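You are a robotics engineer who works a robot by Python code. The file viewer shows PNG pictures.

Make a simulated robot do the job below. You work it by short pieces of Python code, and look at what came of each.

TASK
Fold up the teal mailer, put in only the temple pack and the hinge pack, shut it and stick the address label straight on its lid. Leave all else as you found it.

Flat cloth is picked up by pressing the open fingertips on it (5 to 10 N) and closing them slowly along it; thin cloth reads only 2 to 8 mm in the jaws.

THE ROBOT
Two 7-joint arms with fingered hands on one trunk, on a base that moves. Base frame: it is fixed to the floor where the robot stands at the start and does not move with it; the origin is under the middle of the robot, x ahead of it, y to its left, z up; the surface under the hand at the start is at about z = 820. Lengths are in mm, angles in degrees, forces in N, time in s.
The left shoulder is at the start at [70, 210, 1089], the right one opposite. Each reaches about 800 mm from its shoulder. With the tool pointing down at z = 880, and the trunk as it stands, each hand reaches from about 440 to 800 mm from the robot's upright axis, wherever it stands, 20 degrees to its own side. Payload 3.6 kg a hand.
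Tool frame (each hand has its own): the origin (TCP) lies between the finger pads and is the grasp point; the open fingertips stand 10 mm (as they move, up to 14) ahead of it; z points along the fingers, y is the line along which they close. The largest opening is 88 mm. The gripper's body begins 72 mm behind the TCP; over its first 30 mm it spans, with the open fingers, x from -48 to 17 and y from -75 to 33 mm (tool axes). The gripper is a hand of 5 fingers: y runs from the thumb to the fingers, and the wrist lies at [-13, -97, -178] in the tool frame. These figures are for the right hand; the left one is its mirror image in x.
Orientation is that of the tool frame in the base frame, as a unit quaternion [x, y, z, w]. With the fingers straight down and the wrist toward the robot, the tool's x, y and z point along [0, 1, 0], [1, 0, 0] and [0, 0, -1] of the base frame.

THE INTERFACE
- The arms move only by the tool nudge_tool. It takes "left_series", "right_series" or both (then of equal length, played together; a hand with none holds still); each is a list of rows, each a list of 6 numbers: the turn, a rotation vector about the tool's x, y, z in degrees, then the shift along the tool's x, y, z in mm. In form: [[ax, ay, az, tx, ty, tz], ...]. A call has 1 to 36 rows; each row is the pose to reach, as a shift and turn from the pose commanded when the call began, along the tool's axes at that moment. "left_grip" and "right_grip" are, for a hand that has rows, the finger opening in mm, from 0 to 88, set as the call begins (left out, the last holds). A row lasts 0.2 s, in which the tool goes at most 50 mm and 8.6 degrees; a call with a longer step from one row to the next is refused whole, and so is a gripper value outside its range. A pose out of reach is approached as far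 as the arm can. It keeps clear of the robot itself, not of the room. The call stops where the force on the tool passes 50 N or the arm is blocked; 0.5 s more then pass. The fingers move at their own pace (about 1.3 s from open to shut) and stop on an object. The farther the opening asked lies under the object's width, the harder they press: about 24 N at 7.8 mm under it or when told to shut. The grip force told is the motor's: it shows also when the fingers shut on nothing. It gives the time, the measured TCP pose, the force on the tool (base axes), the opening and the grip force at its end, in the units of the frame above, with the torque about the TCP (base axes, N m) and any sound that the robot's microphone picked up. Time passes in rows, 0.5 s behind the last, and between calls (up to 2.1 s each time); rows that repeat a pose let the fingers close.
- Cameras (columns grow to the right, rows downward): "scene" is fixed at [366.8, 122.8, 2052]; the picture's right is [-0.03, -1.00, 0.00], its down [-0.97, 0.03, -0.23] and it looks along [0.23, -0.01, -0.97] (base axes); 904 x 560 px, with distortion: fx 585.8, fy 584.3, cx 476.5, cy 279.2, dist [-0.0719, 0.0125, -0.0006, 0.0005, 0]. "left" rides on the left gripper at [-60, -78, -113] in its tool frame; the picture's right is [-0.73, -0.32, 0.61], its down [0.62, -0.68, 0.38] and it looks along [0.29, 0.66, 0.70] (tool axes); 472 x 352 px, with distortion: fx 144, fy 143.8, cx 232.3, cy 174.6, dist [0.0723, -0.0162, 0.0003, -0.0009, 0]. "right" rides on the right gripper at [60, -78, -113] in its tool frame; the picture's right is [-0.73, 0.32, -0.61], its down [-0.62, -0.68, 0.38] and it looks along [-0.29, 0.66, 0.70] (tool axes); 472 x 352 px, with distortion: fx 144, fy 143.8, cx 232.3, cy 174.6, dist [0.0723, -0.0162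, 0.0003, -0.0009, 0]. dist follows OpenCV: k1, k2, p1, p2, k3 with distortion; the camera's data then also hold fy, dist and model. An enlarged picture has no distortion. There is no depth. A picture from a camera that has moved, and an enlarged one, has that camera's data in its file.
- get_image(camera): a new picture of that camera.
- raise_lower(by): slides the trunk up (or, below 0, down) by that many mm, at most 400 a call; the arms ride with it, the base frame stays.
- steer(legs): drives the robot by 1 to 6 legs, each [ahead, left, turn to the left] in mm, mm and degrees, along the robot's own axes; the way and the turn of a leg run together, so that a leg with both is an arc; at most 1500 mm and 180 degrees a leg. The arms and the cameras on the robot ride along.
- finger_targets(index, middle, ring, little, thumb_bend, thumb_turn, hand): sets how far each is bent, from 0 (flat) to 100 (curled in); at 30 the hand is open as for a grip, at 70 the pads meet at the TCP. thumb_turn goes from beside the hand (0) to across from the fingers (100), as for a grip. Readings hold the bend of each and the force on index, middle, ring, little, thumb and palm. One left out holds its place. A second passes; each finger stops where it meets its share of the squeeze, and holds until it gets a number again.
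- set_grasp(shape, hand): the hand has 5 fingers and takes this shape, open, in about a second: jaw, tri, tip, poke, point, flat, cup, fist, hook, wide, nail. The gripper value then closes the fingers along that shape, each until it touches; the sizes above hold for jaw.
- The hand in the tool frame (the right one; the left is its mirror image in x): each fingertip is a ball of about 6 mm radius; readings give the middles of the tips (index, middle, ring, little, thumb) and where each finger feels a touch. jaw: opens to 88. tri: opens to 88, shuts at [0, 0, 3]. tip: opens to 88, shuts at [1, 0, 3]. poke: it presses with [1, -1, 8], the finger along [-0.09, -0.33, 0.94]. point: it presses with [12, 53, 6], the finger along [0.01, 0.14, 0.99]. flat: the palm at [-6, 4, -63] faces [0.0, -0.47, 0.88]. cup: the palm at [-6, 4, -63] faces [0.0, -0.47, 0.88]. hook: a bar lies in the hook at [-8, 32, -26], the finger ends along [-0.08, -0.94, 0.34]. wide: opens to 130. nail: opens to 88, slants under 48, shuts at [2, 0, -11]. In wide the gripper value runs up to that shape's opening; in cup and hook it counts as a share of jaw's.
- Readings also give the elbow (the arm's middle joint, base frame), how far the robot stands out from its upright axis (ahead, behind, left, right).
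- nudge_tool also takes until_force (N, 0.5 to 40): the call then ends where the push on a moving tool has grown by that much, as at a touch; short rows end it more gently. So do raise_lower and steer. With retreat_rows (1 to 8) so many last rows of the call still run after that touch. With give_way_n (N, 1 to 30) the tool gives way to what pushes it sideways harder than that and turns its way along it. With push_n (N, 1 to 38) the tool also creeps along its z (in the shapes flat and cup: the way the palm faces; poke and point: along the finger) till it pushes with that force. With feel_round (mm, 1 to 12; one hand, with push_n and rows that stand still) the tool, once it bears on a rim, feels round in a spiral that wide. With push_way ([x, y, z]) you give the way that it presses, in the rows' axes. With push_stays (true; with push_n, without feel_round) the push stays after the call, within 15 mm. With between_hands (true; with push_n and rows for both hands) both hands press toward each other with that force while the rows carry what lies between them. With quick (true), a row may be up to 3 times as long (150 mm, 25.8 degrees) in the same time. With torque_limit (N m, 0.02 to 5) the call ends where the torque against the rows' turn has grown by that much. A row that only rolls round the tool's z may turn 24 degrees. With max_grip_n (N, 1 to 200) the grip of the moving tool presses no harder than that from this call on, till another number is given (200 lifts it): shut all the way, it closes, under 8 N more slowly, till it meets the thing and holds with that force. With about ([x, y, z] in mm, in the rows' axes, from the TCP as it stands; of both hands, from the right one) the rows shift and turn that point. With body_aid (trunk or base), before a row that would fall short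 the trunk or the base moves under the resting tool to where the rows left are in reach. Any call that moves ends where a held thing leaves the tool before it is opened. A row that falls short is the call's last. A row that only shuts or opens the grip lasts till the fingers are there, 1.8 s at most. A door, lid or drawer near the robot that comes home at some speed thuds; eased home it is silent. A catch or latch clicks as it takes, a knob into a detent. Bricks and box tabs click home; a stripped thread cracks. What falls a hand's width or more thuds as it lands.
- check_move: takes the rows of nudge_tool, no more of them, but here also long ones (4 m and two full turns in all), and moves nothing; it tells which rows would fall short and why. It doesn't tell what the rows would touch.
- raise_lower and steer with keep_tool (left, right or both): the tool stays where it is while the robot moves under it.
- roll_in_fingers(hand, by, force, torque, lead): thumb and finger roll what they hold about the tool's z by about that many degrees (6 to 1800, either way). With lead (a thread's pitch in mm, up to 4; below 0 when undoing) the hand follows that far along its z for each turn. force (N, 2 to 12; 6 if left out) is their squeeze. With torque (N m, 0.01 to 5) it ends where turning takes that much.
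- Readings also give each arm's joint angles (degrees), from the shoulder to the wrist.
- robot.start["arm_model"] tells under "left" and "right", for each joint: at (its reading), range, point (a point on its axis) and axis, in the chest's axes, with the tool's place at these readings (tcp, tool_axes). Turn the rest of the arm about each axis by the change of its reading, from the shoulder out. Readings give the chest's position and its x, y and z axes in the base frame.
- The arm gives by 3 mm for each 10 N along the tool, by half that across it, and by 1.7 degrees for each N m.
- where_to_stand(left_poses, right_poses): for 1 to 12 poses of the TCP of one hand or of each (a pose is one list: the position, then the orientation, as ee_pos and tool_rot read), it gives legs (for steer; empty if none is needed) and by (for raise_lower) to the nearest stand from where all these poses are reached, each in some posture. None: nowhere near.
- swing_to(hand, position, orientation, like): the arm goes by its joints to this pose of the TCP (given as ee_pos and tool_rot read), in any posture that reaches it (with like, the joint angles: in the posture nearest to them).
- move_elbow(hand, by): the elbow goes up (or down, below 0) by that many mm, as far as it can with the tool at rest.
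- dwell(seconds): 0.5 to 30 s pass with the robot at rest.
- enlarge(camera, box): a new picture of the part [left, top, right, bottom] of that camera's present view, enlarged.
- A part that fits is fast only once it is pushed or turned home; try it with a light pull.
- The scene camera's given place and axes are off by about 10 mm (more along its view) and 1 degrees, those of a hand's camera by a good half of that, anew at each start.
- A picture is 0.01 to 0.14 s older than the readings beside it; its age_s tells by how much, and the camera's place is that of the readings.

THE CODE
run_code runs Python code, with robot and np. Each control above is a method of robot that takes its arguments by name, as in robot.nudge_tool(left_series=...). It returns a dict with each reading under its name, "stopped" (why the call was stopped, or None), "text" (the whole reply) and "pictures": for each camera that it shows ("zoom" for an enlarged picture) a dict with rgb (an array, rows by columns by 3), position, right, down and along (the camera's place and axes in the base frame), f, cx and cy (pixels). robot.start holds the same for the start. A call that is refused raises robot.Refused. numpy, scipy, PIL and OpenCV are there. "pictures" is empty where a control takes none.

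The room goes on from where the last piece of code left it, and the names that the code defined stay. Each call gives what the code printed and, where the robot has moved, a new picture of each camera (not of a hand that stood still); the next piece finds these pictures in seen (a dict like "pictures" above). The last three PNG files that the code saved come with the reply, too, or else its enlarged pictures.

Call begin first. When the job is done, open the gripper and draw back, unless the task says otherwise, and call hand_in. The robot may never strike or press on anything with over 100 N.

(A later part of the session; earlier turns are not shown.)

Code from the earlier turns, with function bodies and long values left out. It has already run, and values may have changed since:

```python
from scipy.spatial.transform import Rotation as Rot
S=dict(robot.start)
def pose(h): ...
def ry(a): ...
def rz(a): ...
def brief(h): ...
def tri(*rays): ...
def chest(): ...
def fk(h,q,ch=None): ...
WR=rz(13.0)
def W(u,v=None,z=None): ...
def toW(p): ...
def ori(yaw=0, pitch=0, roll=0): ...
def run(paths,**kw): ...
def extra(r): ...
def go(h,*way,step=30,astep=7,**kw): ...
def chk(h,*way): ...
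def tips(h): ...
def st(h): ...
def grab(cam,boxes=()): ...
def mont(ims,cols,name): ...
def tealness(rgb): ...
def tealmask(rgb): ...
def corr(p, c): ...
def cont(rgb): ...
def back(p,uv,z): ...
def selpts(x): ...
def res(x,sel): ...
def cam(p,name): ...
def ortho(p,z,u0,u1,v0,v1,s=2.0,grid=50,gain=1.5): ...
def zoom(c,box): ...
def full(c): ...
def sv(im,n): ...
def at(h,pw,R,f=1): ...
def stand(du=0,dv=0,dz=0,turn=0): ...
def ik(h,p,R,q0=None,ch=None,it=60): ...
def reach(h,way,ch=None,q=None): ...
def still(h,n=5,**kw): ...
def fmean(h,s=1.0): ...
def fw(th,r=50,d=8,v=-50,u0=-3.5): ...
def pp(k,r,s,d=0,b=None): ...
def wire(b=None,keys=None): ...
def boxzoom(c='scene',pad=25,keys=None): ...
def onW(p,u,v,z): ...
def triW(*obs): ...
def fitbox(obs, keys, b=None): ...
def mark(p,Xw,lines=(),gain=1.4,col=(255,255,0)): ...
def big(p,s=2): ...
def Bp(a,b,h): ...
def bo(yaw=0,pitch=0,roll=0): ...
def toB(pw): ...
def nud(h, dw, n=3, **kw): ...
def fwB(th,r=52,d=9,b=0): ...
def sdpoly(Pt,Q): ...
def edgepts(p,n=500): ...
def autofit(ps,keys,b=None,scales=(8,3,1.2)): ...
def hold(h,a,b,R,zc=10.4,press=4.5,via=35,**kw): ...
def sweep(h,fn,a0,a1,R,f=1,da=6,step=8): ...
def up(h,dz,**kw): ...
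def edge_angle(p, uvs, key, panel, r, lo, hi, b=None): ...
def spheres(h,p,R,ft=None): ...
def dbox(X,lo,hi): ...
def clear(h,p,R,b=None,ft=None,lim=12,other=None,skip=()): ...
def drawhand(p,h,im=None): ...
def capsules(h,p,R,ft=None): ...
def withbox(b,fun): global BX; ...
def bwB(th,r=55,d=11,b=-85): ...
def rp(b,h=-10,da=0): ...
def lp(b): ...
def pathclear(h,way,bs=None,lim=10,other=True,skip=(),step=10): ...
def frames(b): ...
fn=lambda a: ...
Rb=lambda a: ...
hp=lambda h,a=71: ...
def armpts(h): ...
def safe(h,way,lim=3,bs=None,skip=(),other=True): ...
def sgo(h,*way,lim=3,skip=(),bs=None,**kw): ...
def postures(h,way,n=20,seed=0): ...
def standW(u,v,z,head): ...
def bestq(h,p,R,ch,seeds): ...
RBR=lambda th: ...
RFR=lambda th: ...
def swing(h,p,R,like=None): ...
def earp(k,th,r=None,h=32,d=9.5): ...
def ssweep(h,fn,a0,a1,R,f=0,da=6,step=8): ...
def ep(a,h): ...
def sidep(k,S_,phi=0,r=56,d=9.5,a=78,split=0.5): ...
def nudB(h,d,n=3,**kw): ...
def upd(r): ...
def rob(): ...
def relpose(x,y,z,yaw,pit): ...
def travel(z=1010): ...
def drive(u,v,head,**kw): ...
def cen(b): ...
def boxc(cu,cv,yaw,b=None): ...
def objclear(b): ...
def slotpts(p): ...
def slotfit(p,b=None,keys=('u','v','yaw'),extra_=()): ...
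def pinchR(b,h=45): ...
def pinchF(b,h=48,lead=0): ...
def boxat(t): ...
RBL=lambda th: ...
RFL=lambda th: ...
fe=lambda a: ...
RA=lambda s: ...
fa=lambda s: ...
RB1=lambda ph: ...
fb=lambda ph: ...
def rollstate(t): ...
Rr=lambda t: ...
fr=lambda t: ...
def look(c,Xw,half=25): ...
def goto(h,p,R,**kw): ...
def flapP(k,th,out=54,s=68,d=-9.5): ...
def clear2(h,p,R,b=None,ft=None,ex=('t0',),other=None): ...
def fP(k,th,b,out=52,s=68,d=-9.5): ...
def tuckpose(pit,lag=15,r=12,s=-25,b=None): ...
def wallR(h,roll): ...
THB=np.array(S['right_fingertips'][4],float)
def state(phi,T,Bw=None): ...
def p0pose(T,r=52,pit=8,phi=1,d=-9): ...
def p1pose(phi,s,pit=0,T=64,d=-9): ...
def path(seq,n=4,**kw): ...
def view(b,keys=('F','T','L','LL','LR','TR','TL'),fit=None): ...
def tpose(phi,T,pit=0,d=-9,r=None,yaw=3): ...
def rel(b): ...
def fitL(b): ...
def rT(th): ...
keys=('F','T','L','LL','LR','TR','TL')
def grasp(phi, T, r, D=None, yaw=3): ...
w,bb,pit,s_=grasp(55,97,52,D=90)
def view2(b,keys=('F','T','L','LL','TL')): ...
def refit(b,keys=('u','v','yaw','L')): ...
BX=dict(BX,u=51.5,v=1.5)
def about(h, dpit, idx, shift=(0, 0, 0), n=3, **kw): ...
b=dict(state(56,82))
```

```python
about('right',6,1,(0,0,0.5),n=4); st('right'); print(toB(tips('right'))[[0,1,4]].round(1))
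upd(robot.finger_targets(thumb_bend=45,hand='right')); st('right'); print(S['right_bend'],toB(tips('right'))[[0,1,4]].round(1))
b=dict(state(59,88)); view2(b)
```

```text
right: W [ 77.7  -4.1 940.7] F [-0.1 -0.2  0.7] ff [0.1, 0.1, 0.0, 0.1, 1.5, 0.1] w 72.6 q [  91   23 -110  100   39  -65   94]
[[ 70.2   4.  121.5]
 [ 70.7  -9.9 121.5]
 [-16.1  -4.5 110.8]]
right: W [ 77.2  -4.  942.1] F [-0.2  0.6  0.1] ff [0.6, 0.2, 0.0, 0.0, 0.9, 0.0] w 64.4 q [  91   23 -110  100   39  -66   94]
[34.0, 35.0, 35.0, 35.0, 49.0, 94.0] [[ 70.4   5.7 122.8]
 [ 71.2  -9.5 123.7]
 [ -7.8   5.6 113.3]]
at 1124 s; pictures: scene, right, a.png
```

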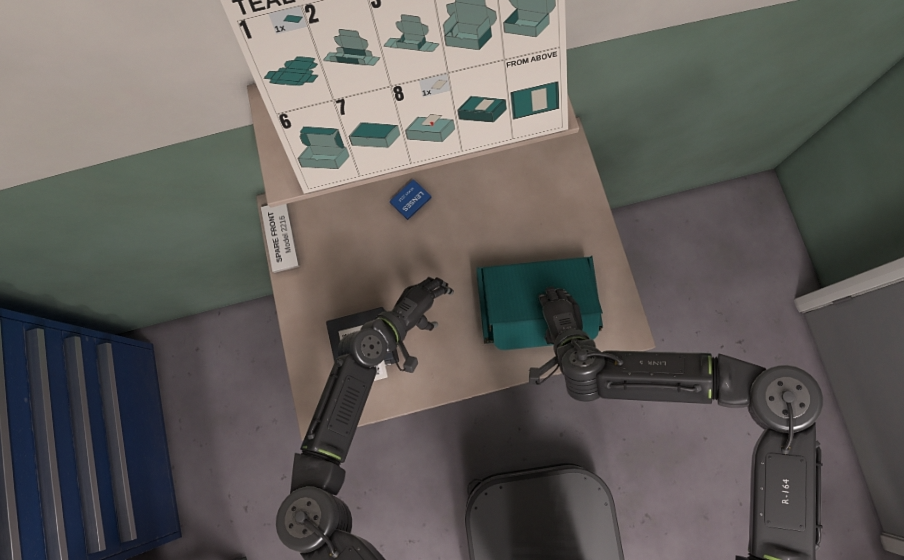

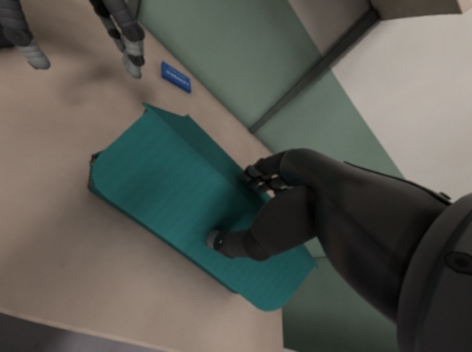

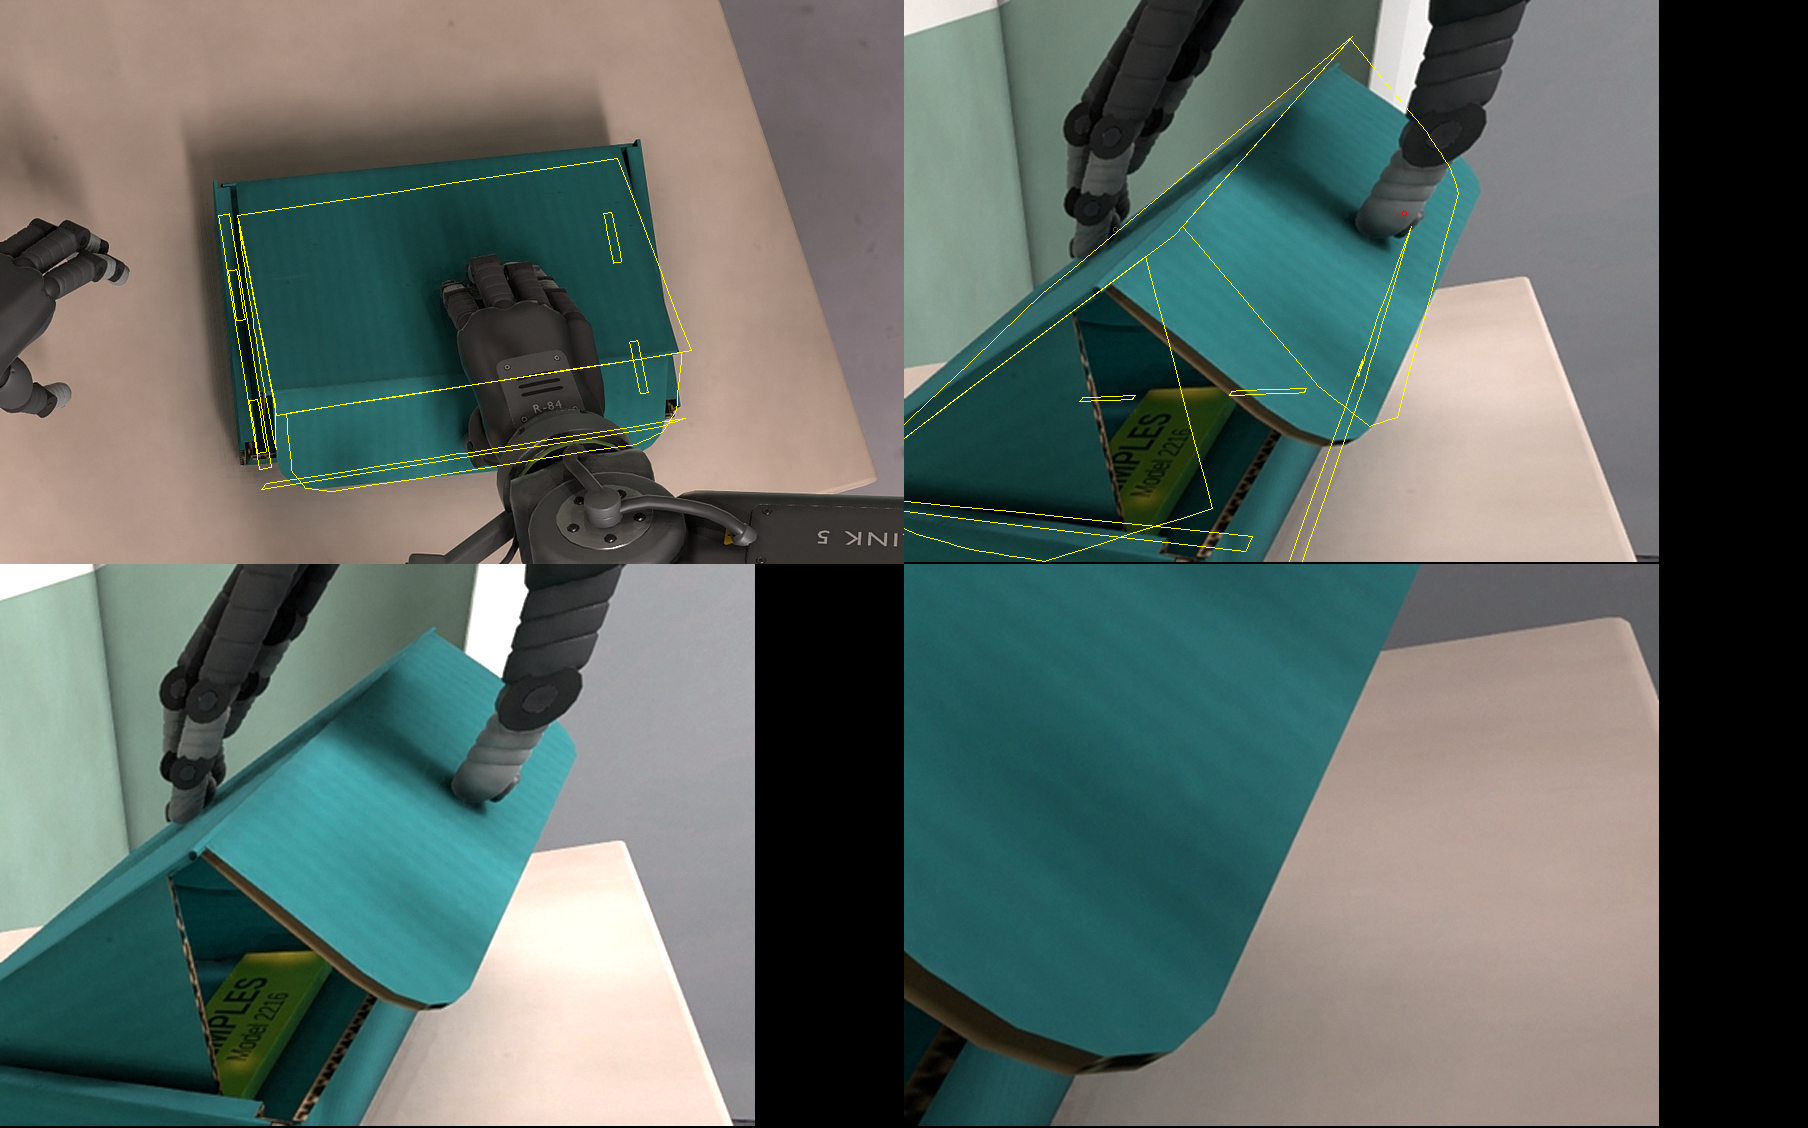

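```python
nudB('right',[-6,0,10],3); nudB('right',[0,0,45],8); nudB('right',[10,0,45],6); st('right')
upd(robot.finger_targets(index=25,middle=25,ring=25,little=25,thumb_bend=10,thumb_turn=0,hand='left')); upd(robot.dwell(seconds=1.0)); print(S['left_fingertips'],S['left_bend'])
b=refit(dict(state(32,62),u=62,v=6,yaw=-9.5)); rel(b); view(b)
```

```text
right: W [  85.5   -6.3 1034.9] F [-0.8  0.1  0.7] ff [0.0, 0.0, 0.0, 0.0, 0.0, 0.1] w 64.1 q [  99   25 -103  102   50  -70   85]
[[-5.6, 54.4, -0.2], [10.0, 56.0, 2.0], [23.0, 56.5, -2.6], [38.0, 50.7, -17.9], [-83.8, -44.2, -52.0]] [26.0, 25.0, 25.0, 25.0, 17.0, 19.0]
{'u': 65.9, 'v': 7.2, 'yaw': -9.2, 'L': 42.9, 'T': 215.0} inl 0.32
phi 46.9 T 215.0 thumb r -56.6 d 25.9 | finger s 155.4 d -49.7 tip [120.7   1.4 163. ]
at 1131 s; pictures: scene, right, left, a.png
```

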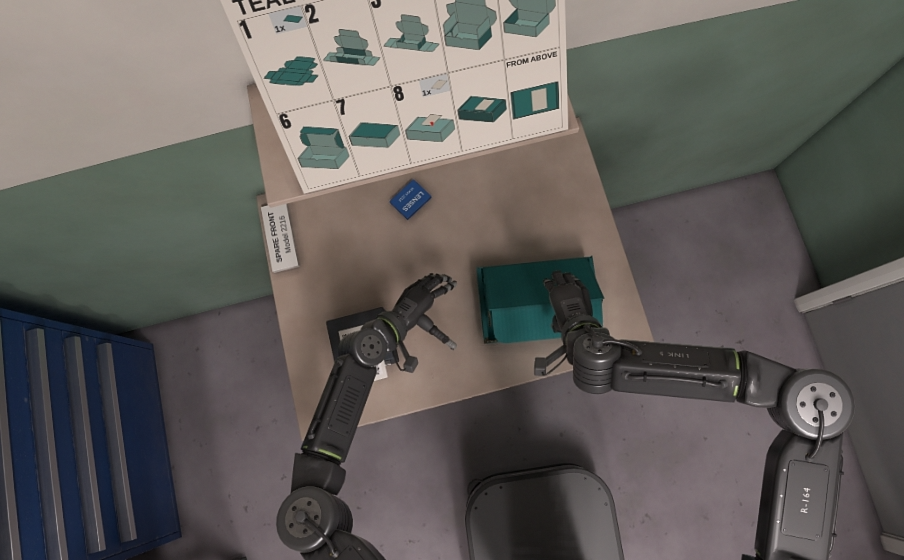

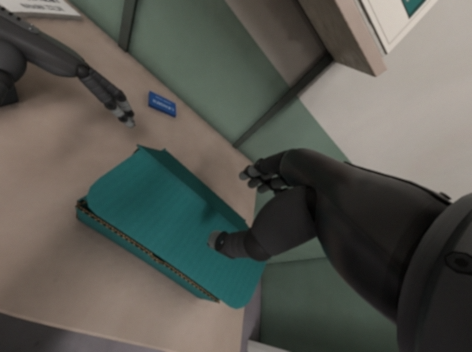

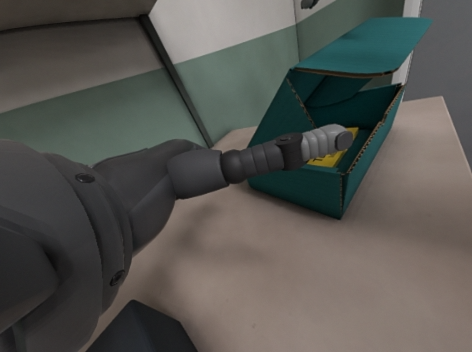

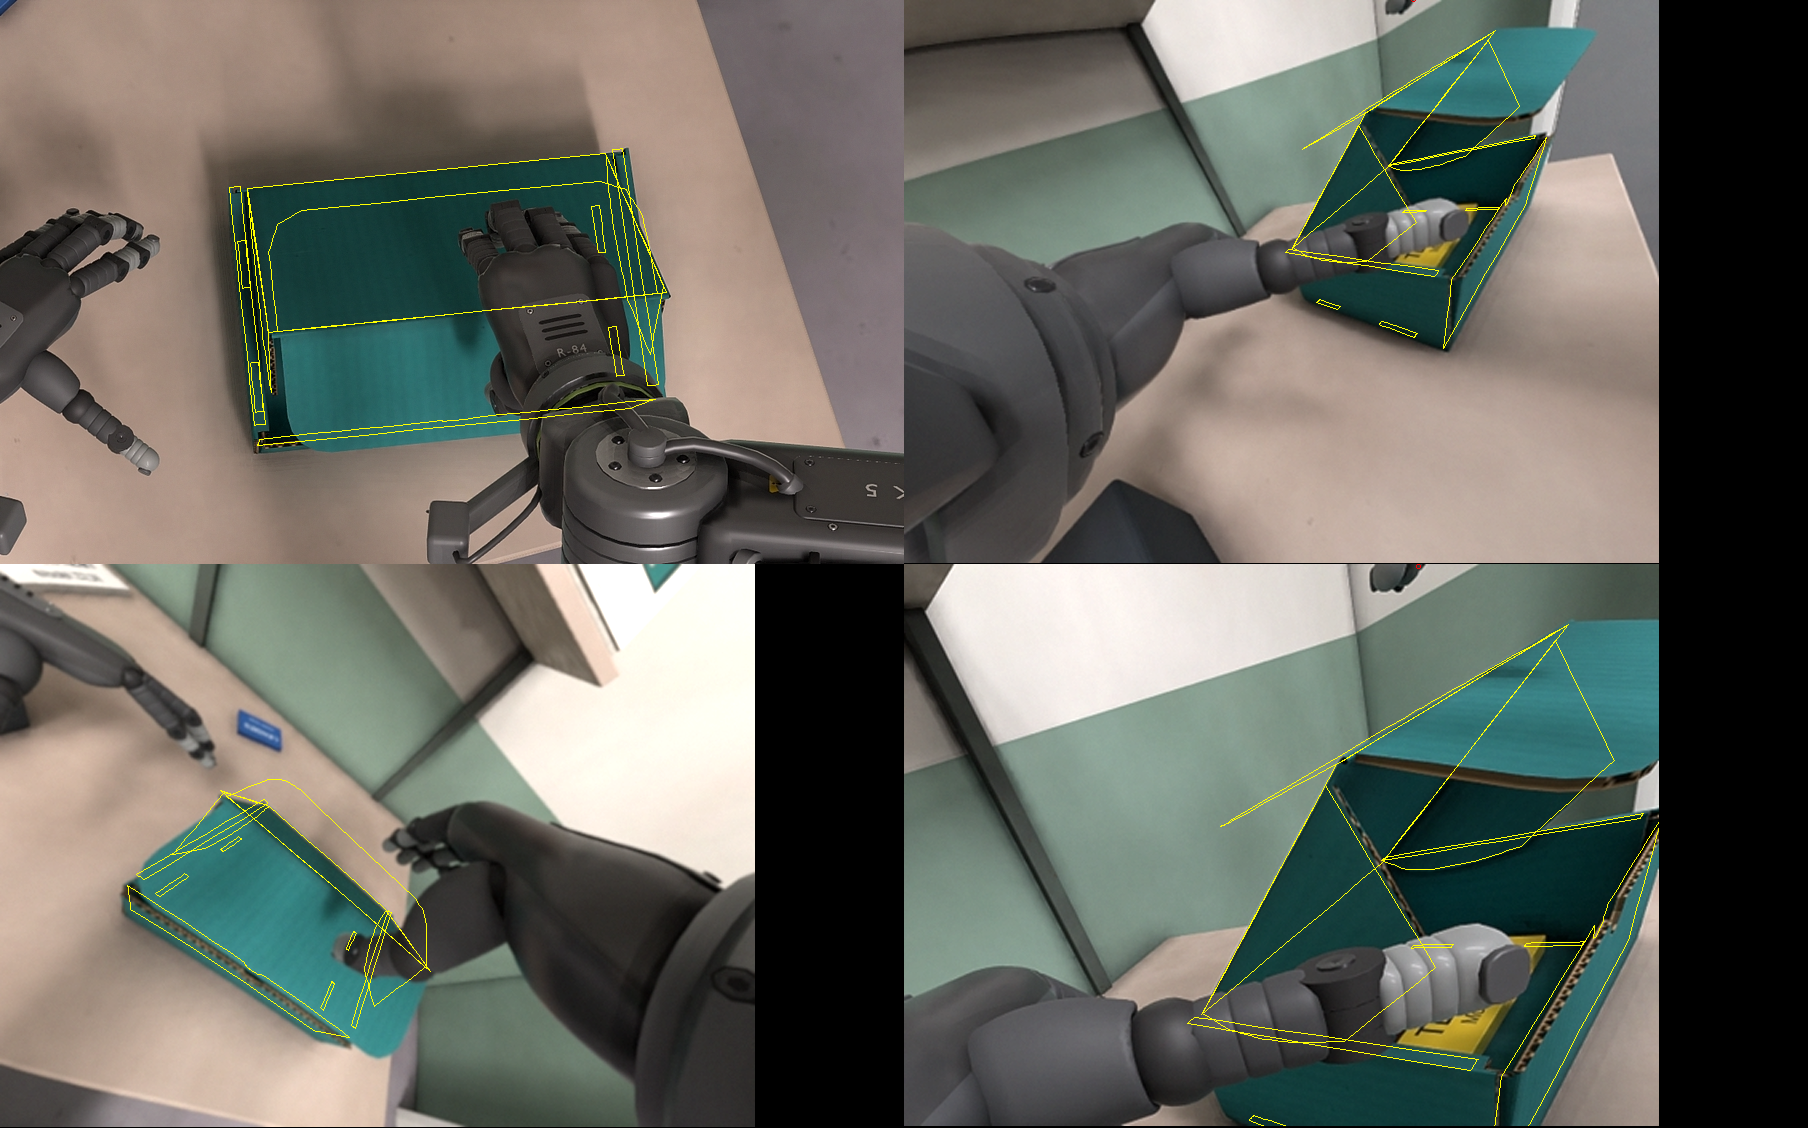

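```python
upd(robot.set_grasp(shape='jaw',hand='left')); still('right',5,right_grip=88); upd(robot.dwell(seconds=1.0))
pz=boxzoom(pad=20); pf=full('left'); pl=look('left',pp('L',100,90,0,state(47,62)),110)
b=autofit([pz,pf,pl],['u','v','yaw','L'],dict(state(47,62),u=64,v=7,yaw=-9.2))
BX=dict(b,u=b['u']-2.5); BX=state(47.5,62); print(BX['u'],BX['v'],BX['yaw'])
mont([mark(pz,[],wire(BX,keys)),mark(big(pl,1.6),[],wire(BX,keys))],2,'a.png')
def tpose(phi,T,pit=15,d=-8.7,r=48,yaw=12,s=55):
    b=state(phi,T); return at('right',pp('T',r,s,d,b),bo(yaw,pit),THB),b
for yaw,rol,pit,bb in ((-35,-25,5,72),(-35,-35,5,75),(-42,-25,5,64),(-30,-35,5,80),(-42,-35,10,66)):
    wl=at('left',Bp(156,bb,58),bo(yaw,pit,rol),0)
    print(yaw,rol,pit,bb,toB(toW(wl[0]+wl[1]@S['left_fingertips'][4])).round(),[c for c in clear('left',*wl,lim=12)],reach('left',[wl]),reach('left',[wl],standW(-410,85,1200,-9)))
    print('    ',[[c for c in clear('right',*tpose(*s_)[0],b=tpose(*s_)[1],other=wl,lim=8) if c[2]!='tht' or c[1]!='T'] for s_ in ((48,62),(55,100),(67,104))])
print(reach('right',[tpose(*s_)[0] for s_ in ((48,62),(55,100),(67,104))],standW(-410,85,1200,-9)))
```

```text
{'u': 65.7, 'v': 6.7, 'yaw': -9.1, 'L': 42.7} inl 0.51
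63.23911050338991 6.735995660697477 -9.086108214565588
-35 -25 5 72 [ 80. 133.  50.] [(0, 'B', 't0'), (2, 'L', 't0'), (3, 'SL', 'tht'), (6, 'BL', 'tht'), (9, 'TL', 'tht'), (11, 'FL', 'tht'), (12, 'IL', 'tht')] X10/0 j4:0 ok j6:40
     [[], [], [(-1, 'L', 't0'), (4, 'F', 'tht')]]
-35 -35 5 75 [ 80. 136.  49.] [(0, 'B', 't0'), (4, 'L', 't0'), (6, 'SL', 'tht'), (9, 'BL', 'tht')] X32/0 j4:0 ok j6:30
     [[], [], [(-1, 'L', 't0'), (4, 'F', 'tht')]]
-42 -25 5 64 [ 88. 134.  50.] [(0, 'B', 't0'), (3, 'L', 't0'), (4, 'SL', 'tht'), (6, 'BL', 'tht'), (9, 'TL', 'tht')] X30/0 j4:0 ok j6:31
     [[], [], [(-1, 'L', 't0'), (4, 'F', 'tht')]]
-30 -35 5 80 [ 75. 134.  49.] [(0, 'B', 't0'), (3, 'L', 't0'), (4, 'SL', 'tht'), (7, 'BL', 'tht'), (9, 'FL', 'tht'), (11, 'TL', 'f0')] X17/0 j4:0 ok j6:37
     [[], [], [(-1, 'L', 't0'), (4, 'F', 'tht')]]
-42 -35 10 66 [ 89. 135.  40.] [(0, 'B', 't0'), (4, 'L', 't0'), (5, 'SL', 'tht'), (8, 'BL', 'tht')] X51/0 j4:0 ok j6:22
     [[], [], [(-1, 'L', 't0'), (4, 'F', 'tht')]]
ok j6:10, ok j6:9, ok j6:8
at 1134 s; pictures: scene, right, left, a.png
```

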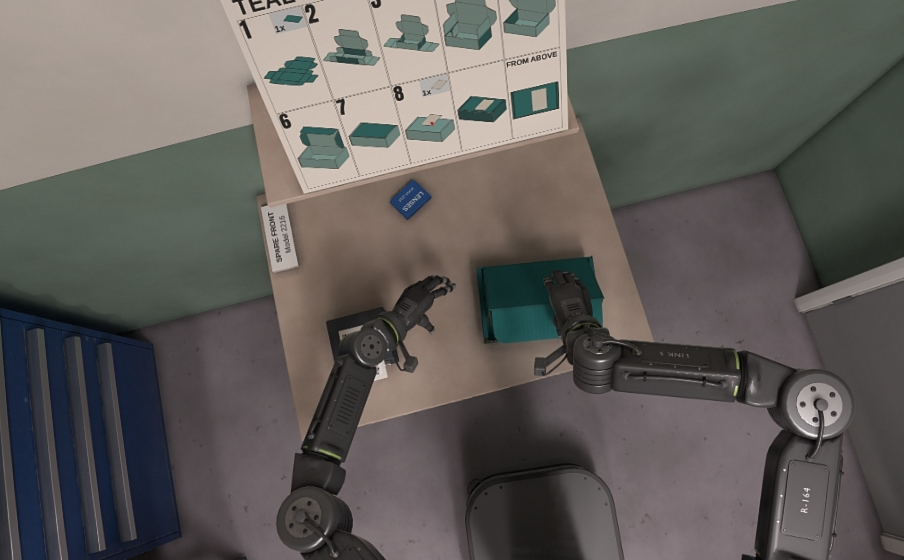

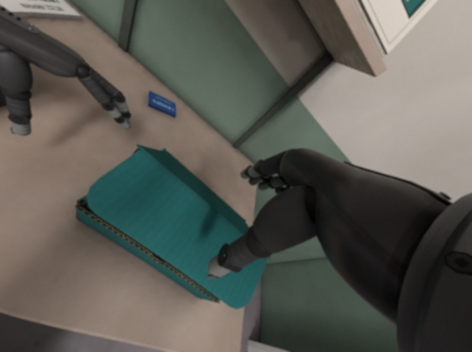

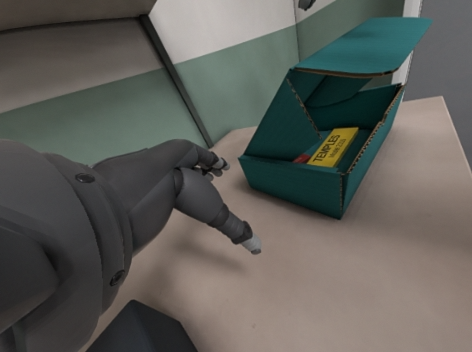

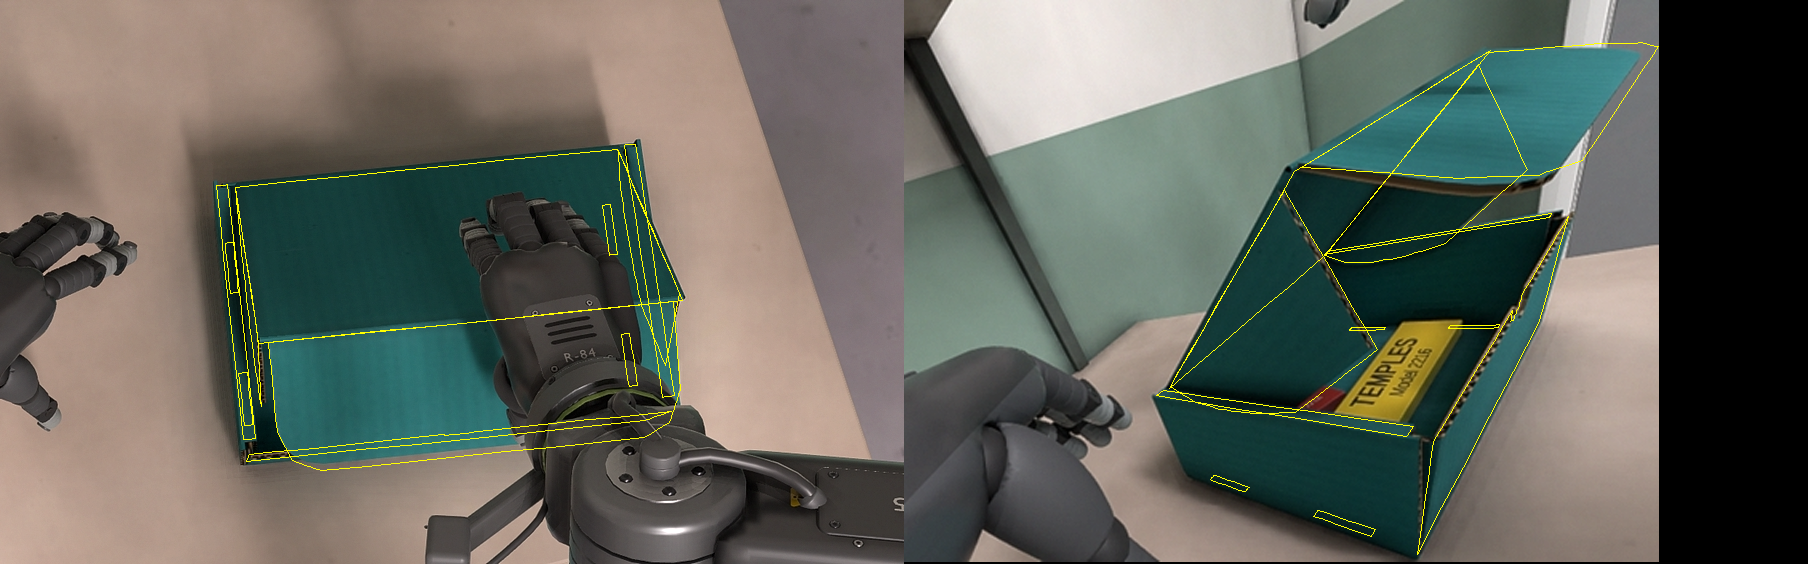

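```python
BX=state(46.7,68)
up('right',20); drive(-430,100,-8)
Rs=bo(-33,5,-32)
w=[at('left',Bp(185,150,110),Rs,0),at('left',Bp(172,92,85),Rs,0),at('left',Bp(164,76,60),Rs,0)]
print(pathclear('left',w,lim=15),reach('left',w))
sgo('left',*w,lim=2,step=15); goto('left',*w[-1]); st('left'); print(toB(tips('left')).round(1))
w=[tpose(47,68,d=-45,pit=10,yaw=15)[0],tpose(47,68,d=-20,pit=10,yaw=15,r=54)[0]]
print(pathclear('right',w,lim=15),reach('right',w))
sgo('right',*w,step=15); st('right')
view(BX)
```

```text
(array([-425.3,  102.4,    0. ]), -8.1) [-424.6  100.3 1213.7]
{'SL': (4, 'tht', '16/16'), 'B': (8, 't0', '16/16'), 'L': (11, 't0', '16/16'), 'BL': (7, 'tht', '16/16'), 'TL': (12, 'tht', '16/16'), 'IL': (13, 'tht', '16/16')} ok j6:21, ok j6:26, ok j6:28
left: W [206.6  93.  877.6] F [ 0.1  0.7 -0.4] ff [0.0, 0.0, 0.1, 0.1, 0.1, 0.0] w 85.2 q [ 67  28 -85  53 128 -41 -28]
[[164.3  76.3  59.2]
 [173.5  86.3  51.7]
 [180.9  96.8  47.7]
 [189.8 114.3  54. ]
 [ 86.1 134.6  50.1]]
{'T': (9, 'tht', '13/13')} ok j6:14, ok j6:14
right: W [ 104.7   69.9 1000.2] F [ 0.2 -0.1  0.1] ff [0.0, 0.0, 0.0, 0.1, 0.0, 0.1] w 87.2 q [  96   18 -106  107   42  -68   90]
at 1143 s; pictures: scene, right, left, a.png
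```

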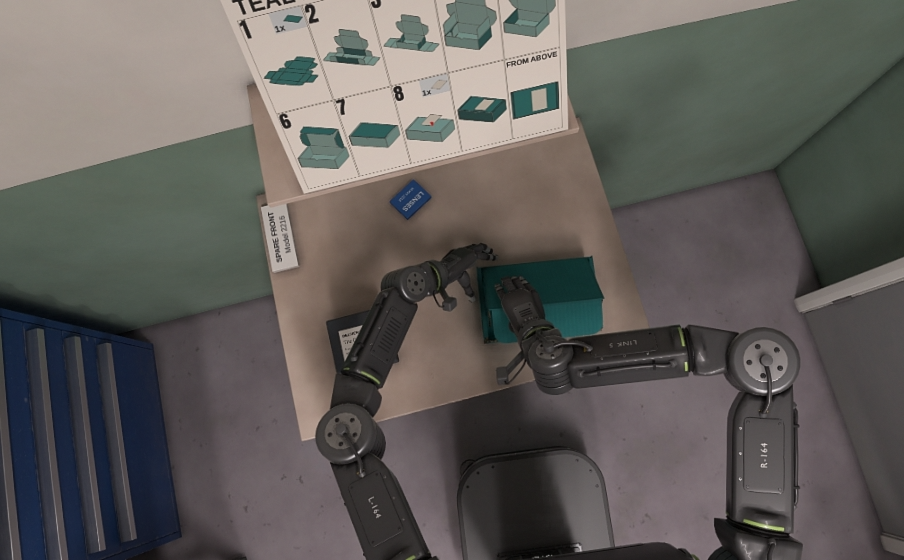

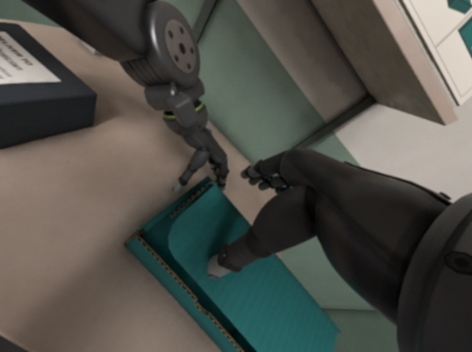

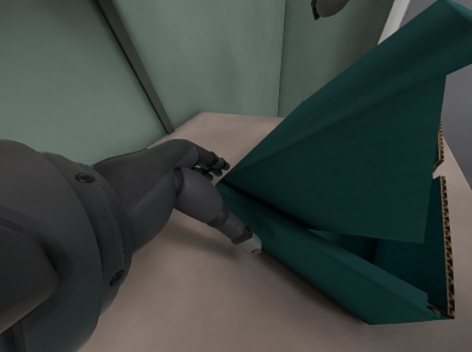

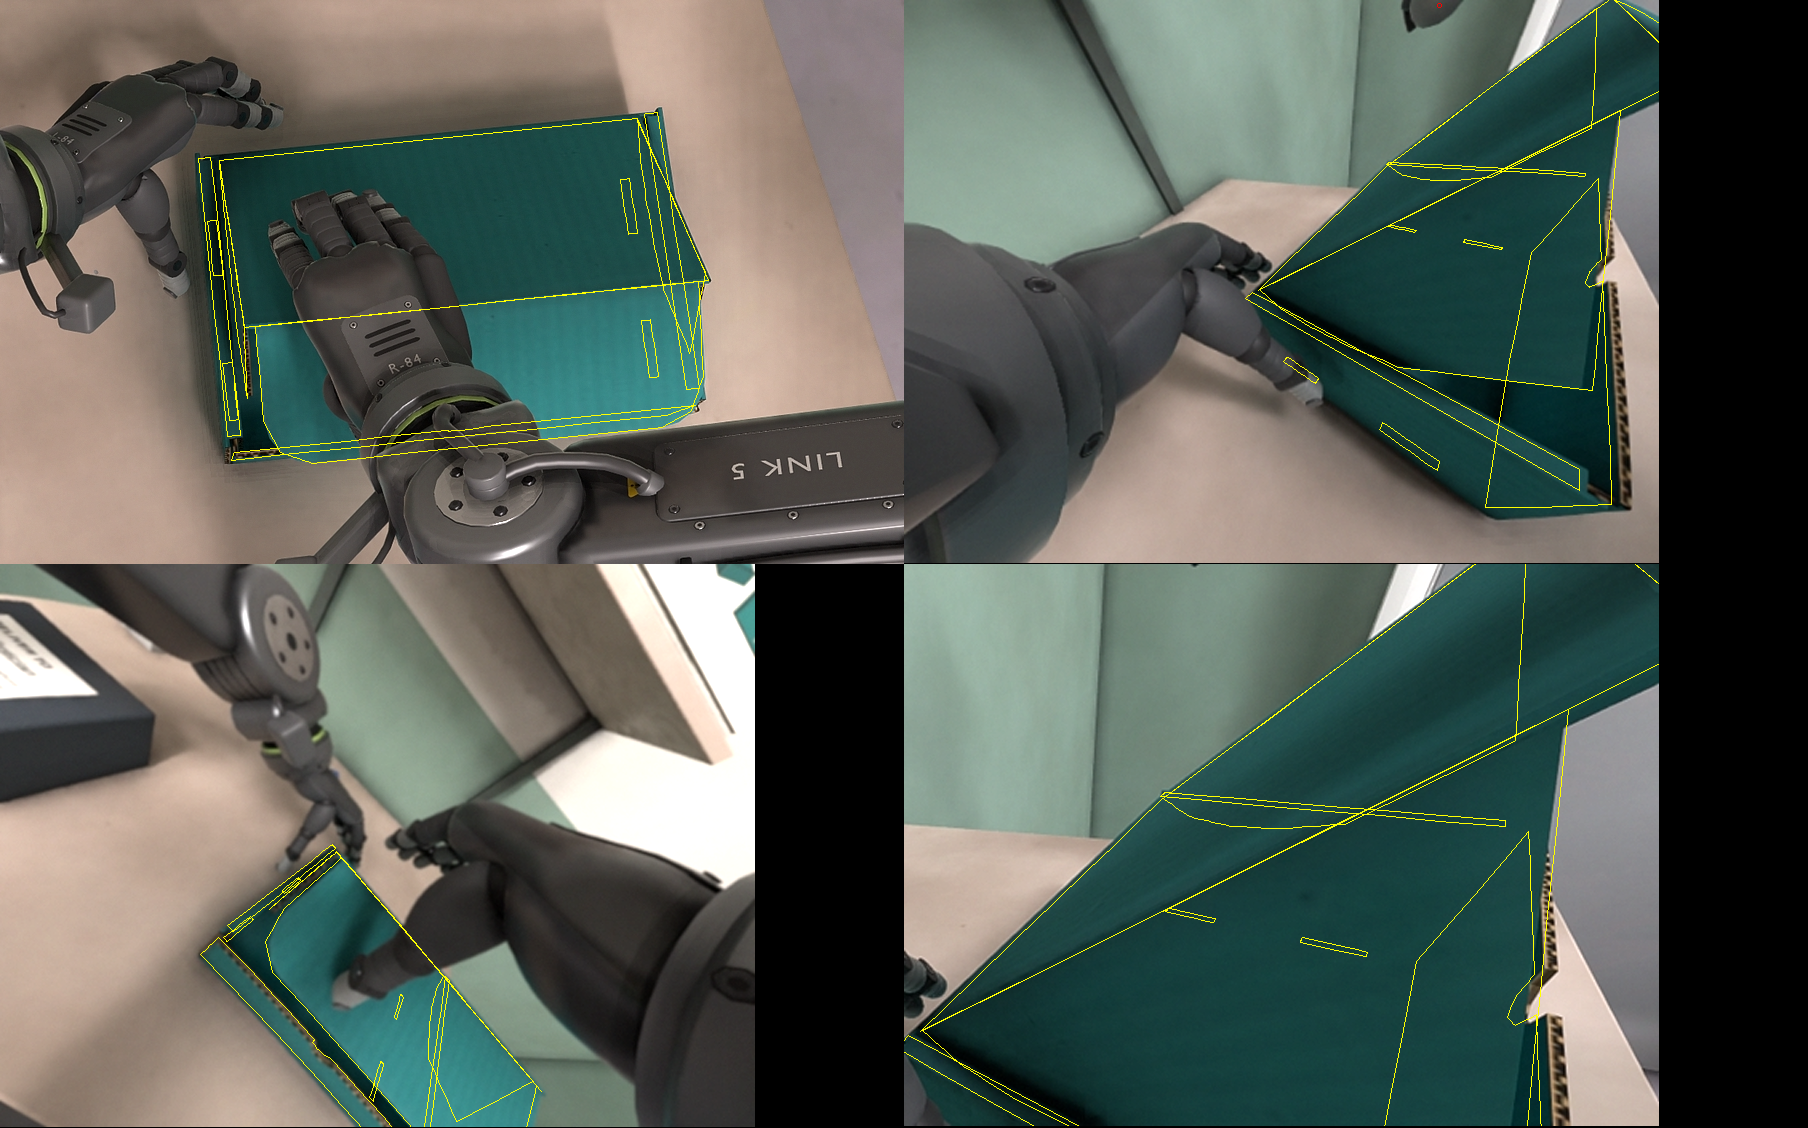

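```python
nudB('left',[-8,0,0],4); st('left'); print(toB(tips('left'))[[0,4]].round(1))
THB=np.array(S['right_fingertips'][4],float); print(THB)
def tp(phi,T,r,pit=12): return tpose(phi,T,pit=pit,r=r,yaw=15,s=60)[0]
go('right',tp(47,68,54),tp(49,75,53),tp(51,82,52),tp(52,89,51),tp(53,96,50),step=4); st('right'); st('left')
def view3(b,keys=('F','T','L','LL','TL')):
    pz=boxzoom(pad=15); pl=look('left',Bp(5,60,90),70); pr=look('right',Bp(5,85,85),55)
    mont([mark(pz,tips('right')[4:],wire(b,keys)),mark(big(pl,1.6),[],gain=2.0),mark(big(pr,1.6),[],wire(b,keys),gain=1.8),mark(big(pr,1.6),[],gain=1.8)],2,'a.png')
view3(state(53,96)); print(toB(tips('right'))[[0,4]].round(1),toB(tips('left'))[[0,4]].round(1))
```

```text
left: W [198.5  94.7 879.9] F [1.2 0.8 0. ] ff [0.1, 0.1, 0.0, 0.0, 0.1, 0.0] w 85.2 q [ 68  30 -88  57 129 -39 -27]
[[156.   76.7  61.5]
 [ 77.8 135.   52.4]]
[ -0.1 -49.3   0.9]
right: W [114.6  70.8 955.5] F [-2.3 -0.2  1.2] ff [0.0, 0.0, 0.0, 0.0, 2.0, 0.0] w 82.7 q [  90   16 -109  103   34  -66   94]
left: W [198.5  95.1 879.8] F [ 0.9 -1.2  0. ] ff [1.1, 0.0, 0.1, 0.1, 0.0, 0.0] w 84.2 q [ 68  30 -88  57 129 -39 -27]
[[ 86.3  88.8 140.5]
 [ -7.1  58.5 122.2]] [[159.5  76.2  63.6]
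 [ 77.7 135.3  52.4]]
at 1149 s; pictures: scene, right, left, a.png
```

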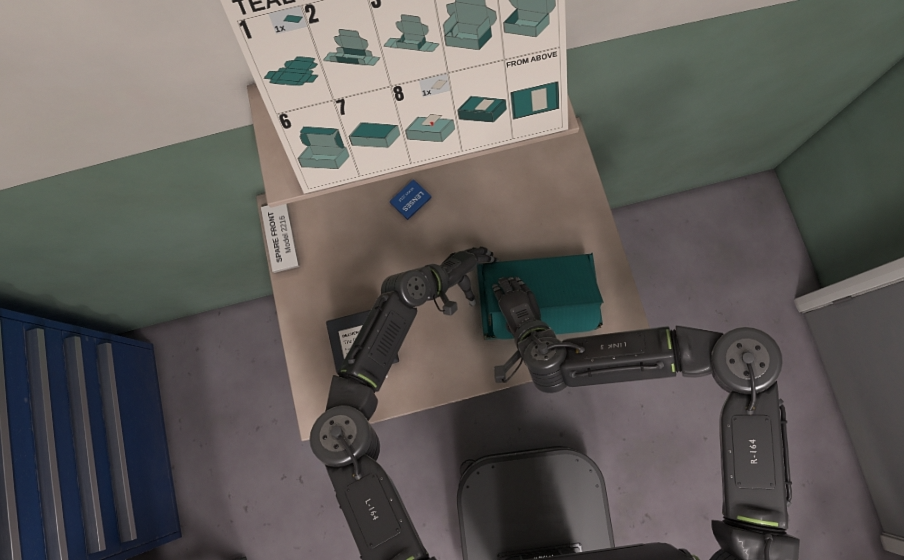

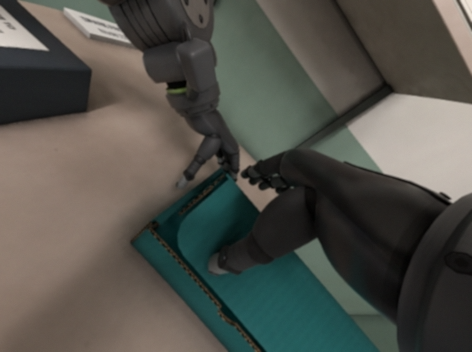

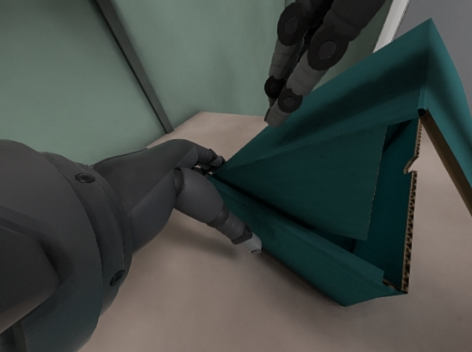

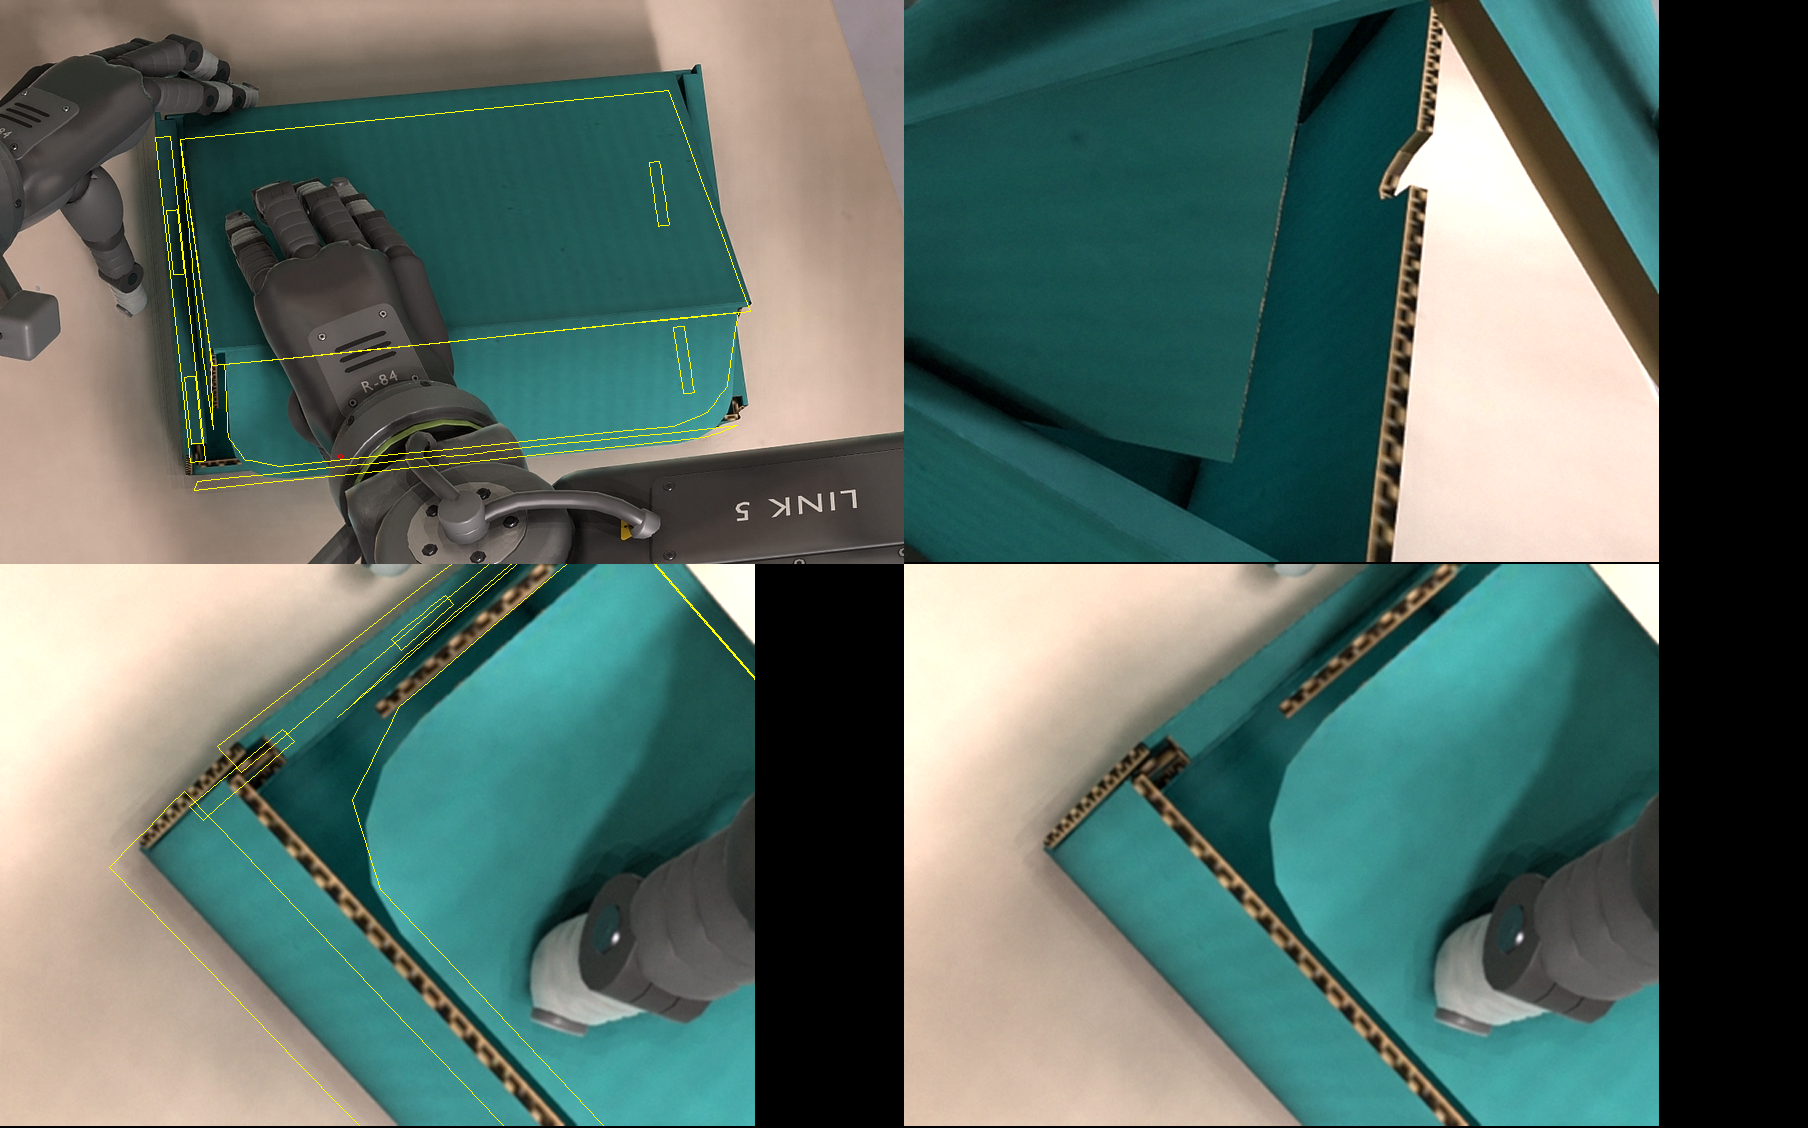

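```python
BX=dict(BX,u=BX['u']+8*np.cos(np.radians(9)),v=BX['v']-8*np.sin(np.radians(9)))
nudB('left',[-5,0,0],3); st('left')
THB=np.array(S['right_fingertips'][4],float)
go('right',tp(54,92,50),tp(55,98,50),tp(56,103,49),step=3); st('right'); st('left')
view3(state(56,103)); print(toB(tips('right'))[[0,4]].round(1),toB(tips('left'))[[0,4]].round(1))
```

```text
left: W [197.1  95.6 879.1] F [ 3.8 -0.6  0.9] ff [4.1, 0.1, 0.0, 0.0, 0.1, 0.0] w 83.2 q [ 68  31 -88  59 128 -38 -26]
right: W [125.8  69.7 945.8] F [-2.8 -1.   1.6] ff [0.0, 0.0, 0.0, 0.0, 3.6, 0.1] w 78.2 q [  89   16 -109  100   32  -64   93]
left: W [197.   95.8 878.7] F [ 4.3 -0.3  0.8] ff [4.4, 0.1, 0.0, 0.1, 0.1, 0.0] w 82.8 q [ 68  31 -88  59 128 -38 -26]
[[ 89.5  89.4 131.1]
 [ -1.8  59.4 112.1]] [[141.7  80.8  60.1]
 [ 68.  135.7  51.3]]
at 1157 s; pictures: scene, right, left, a.png
```

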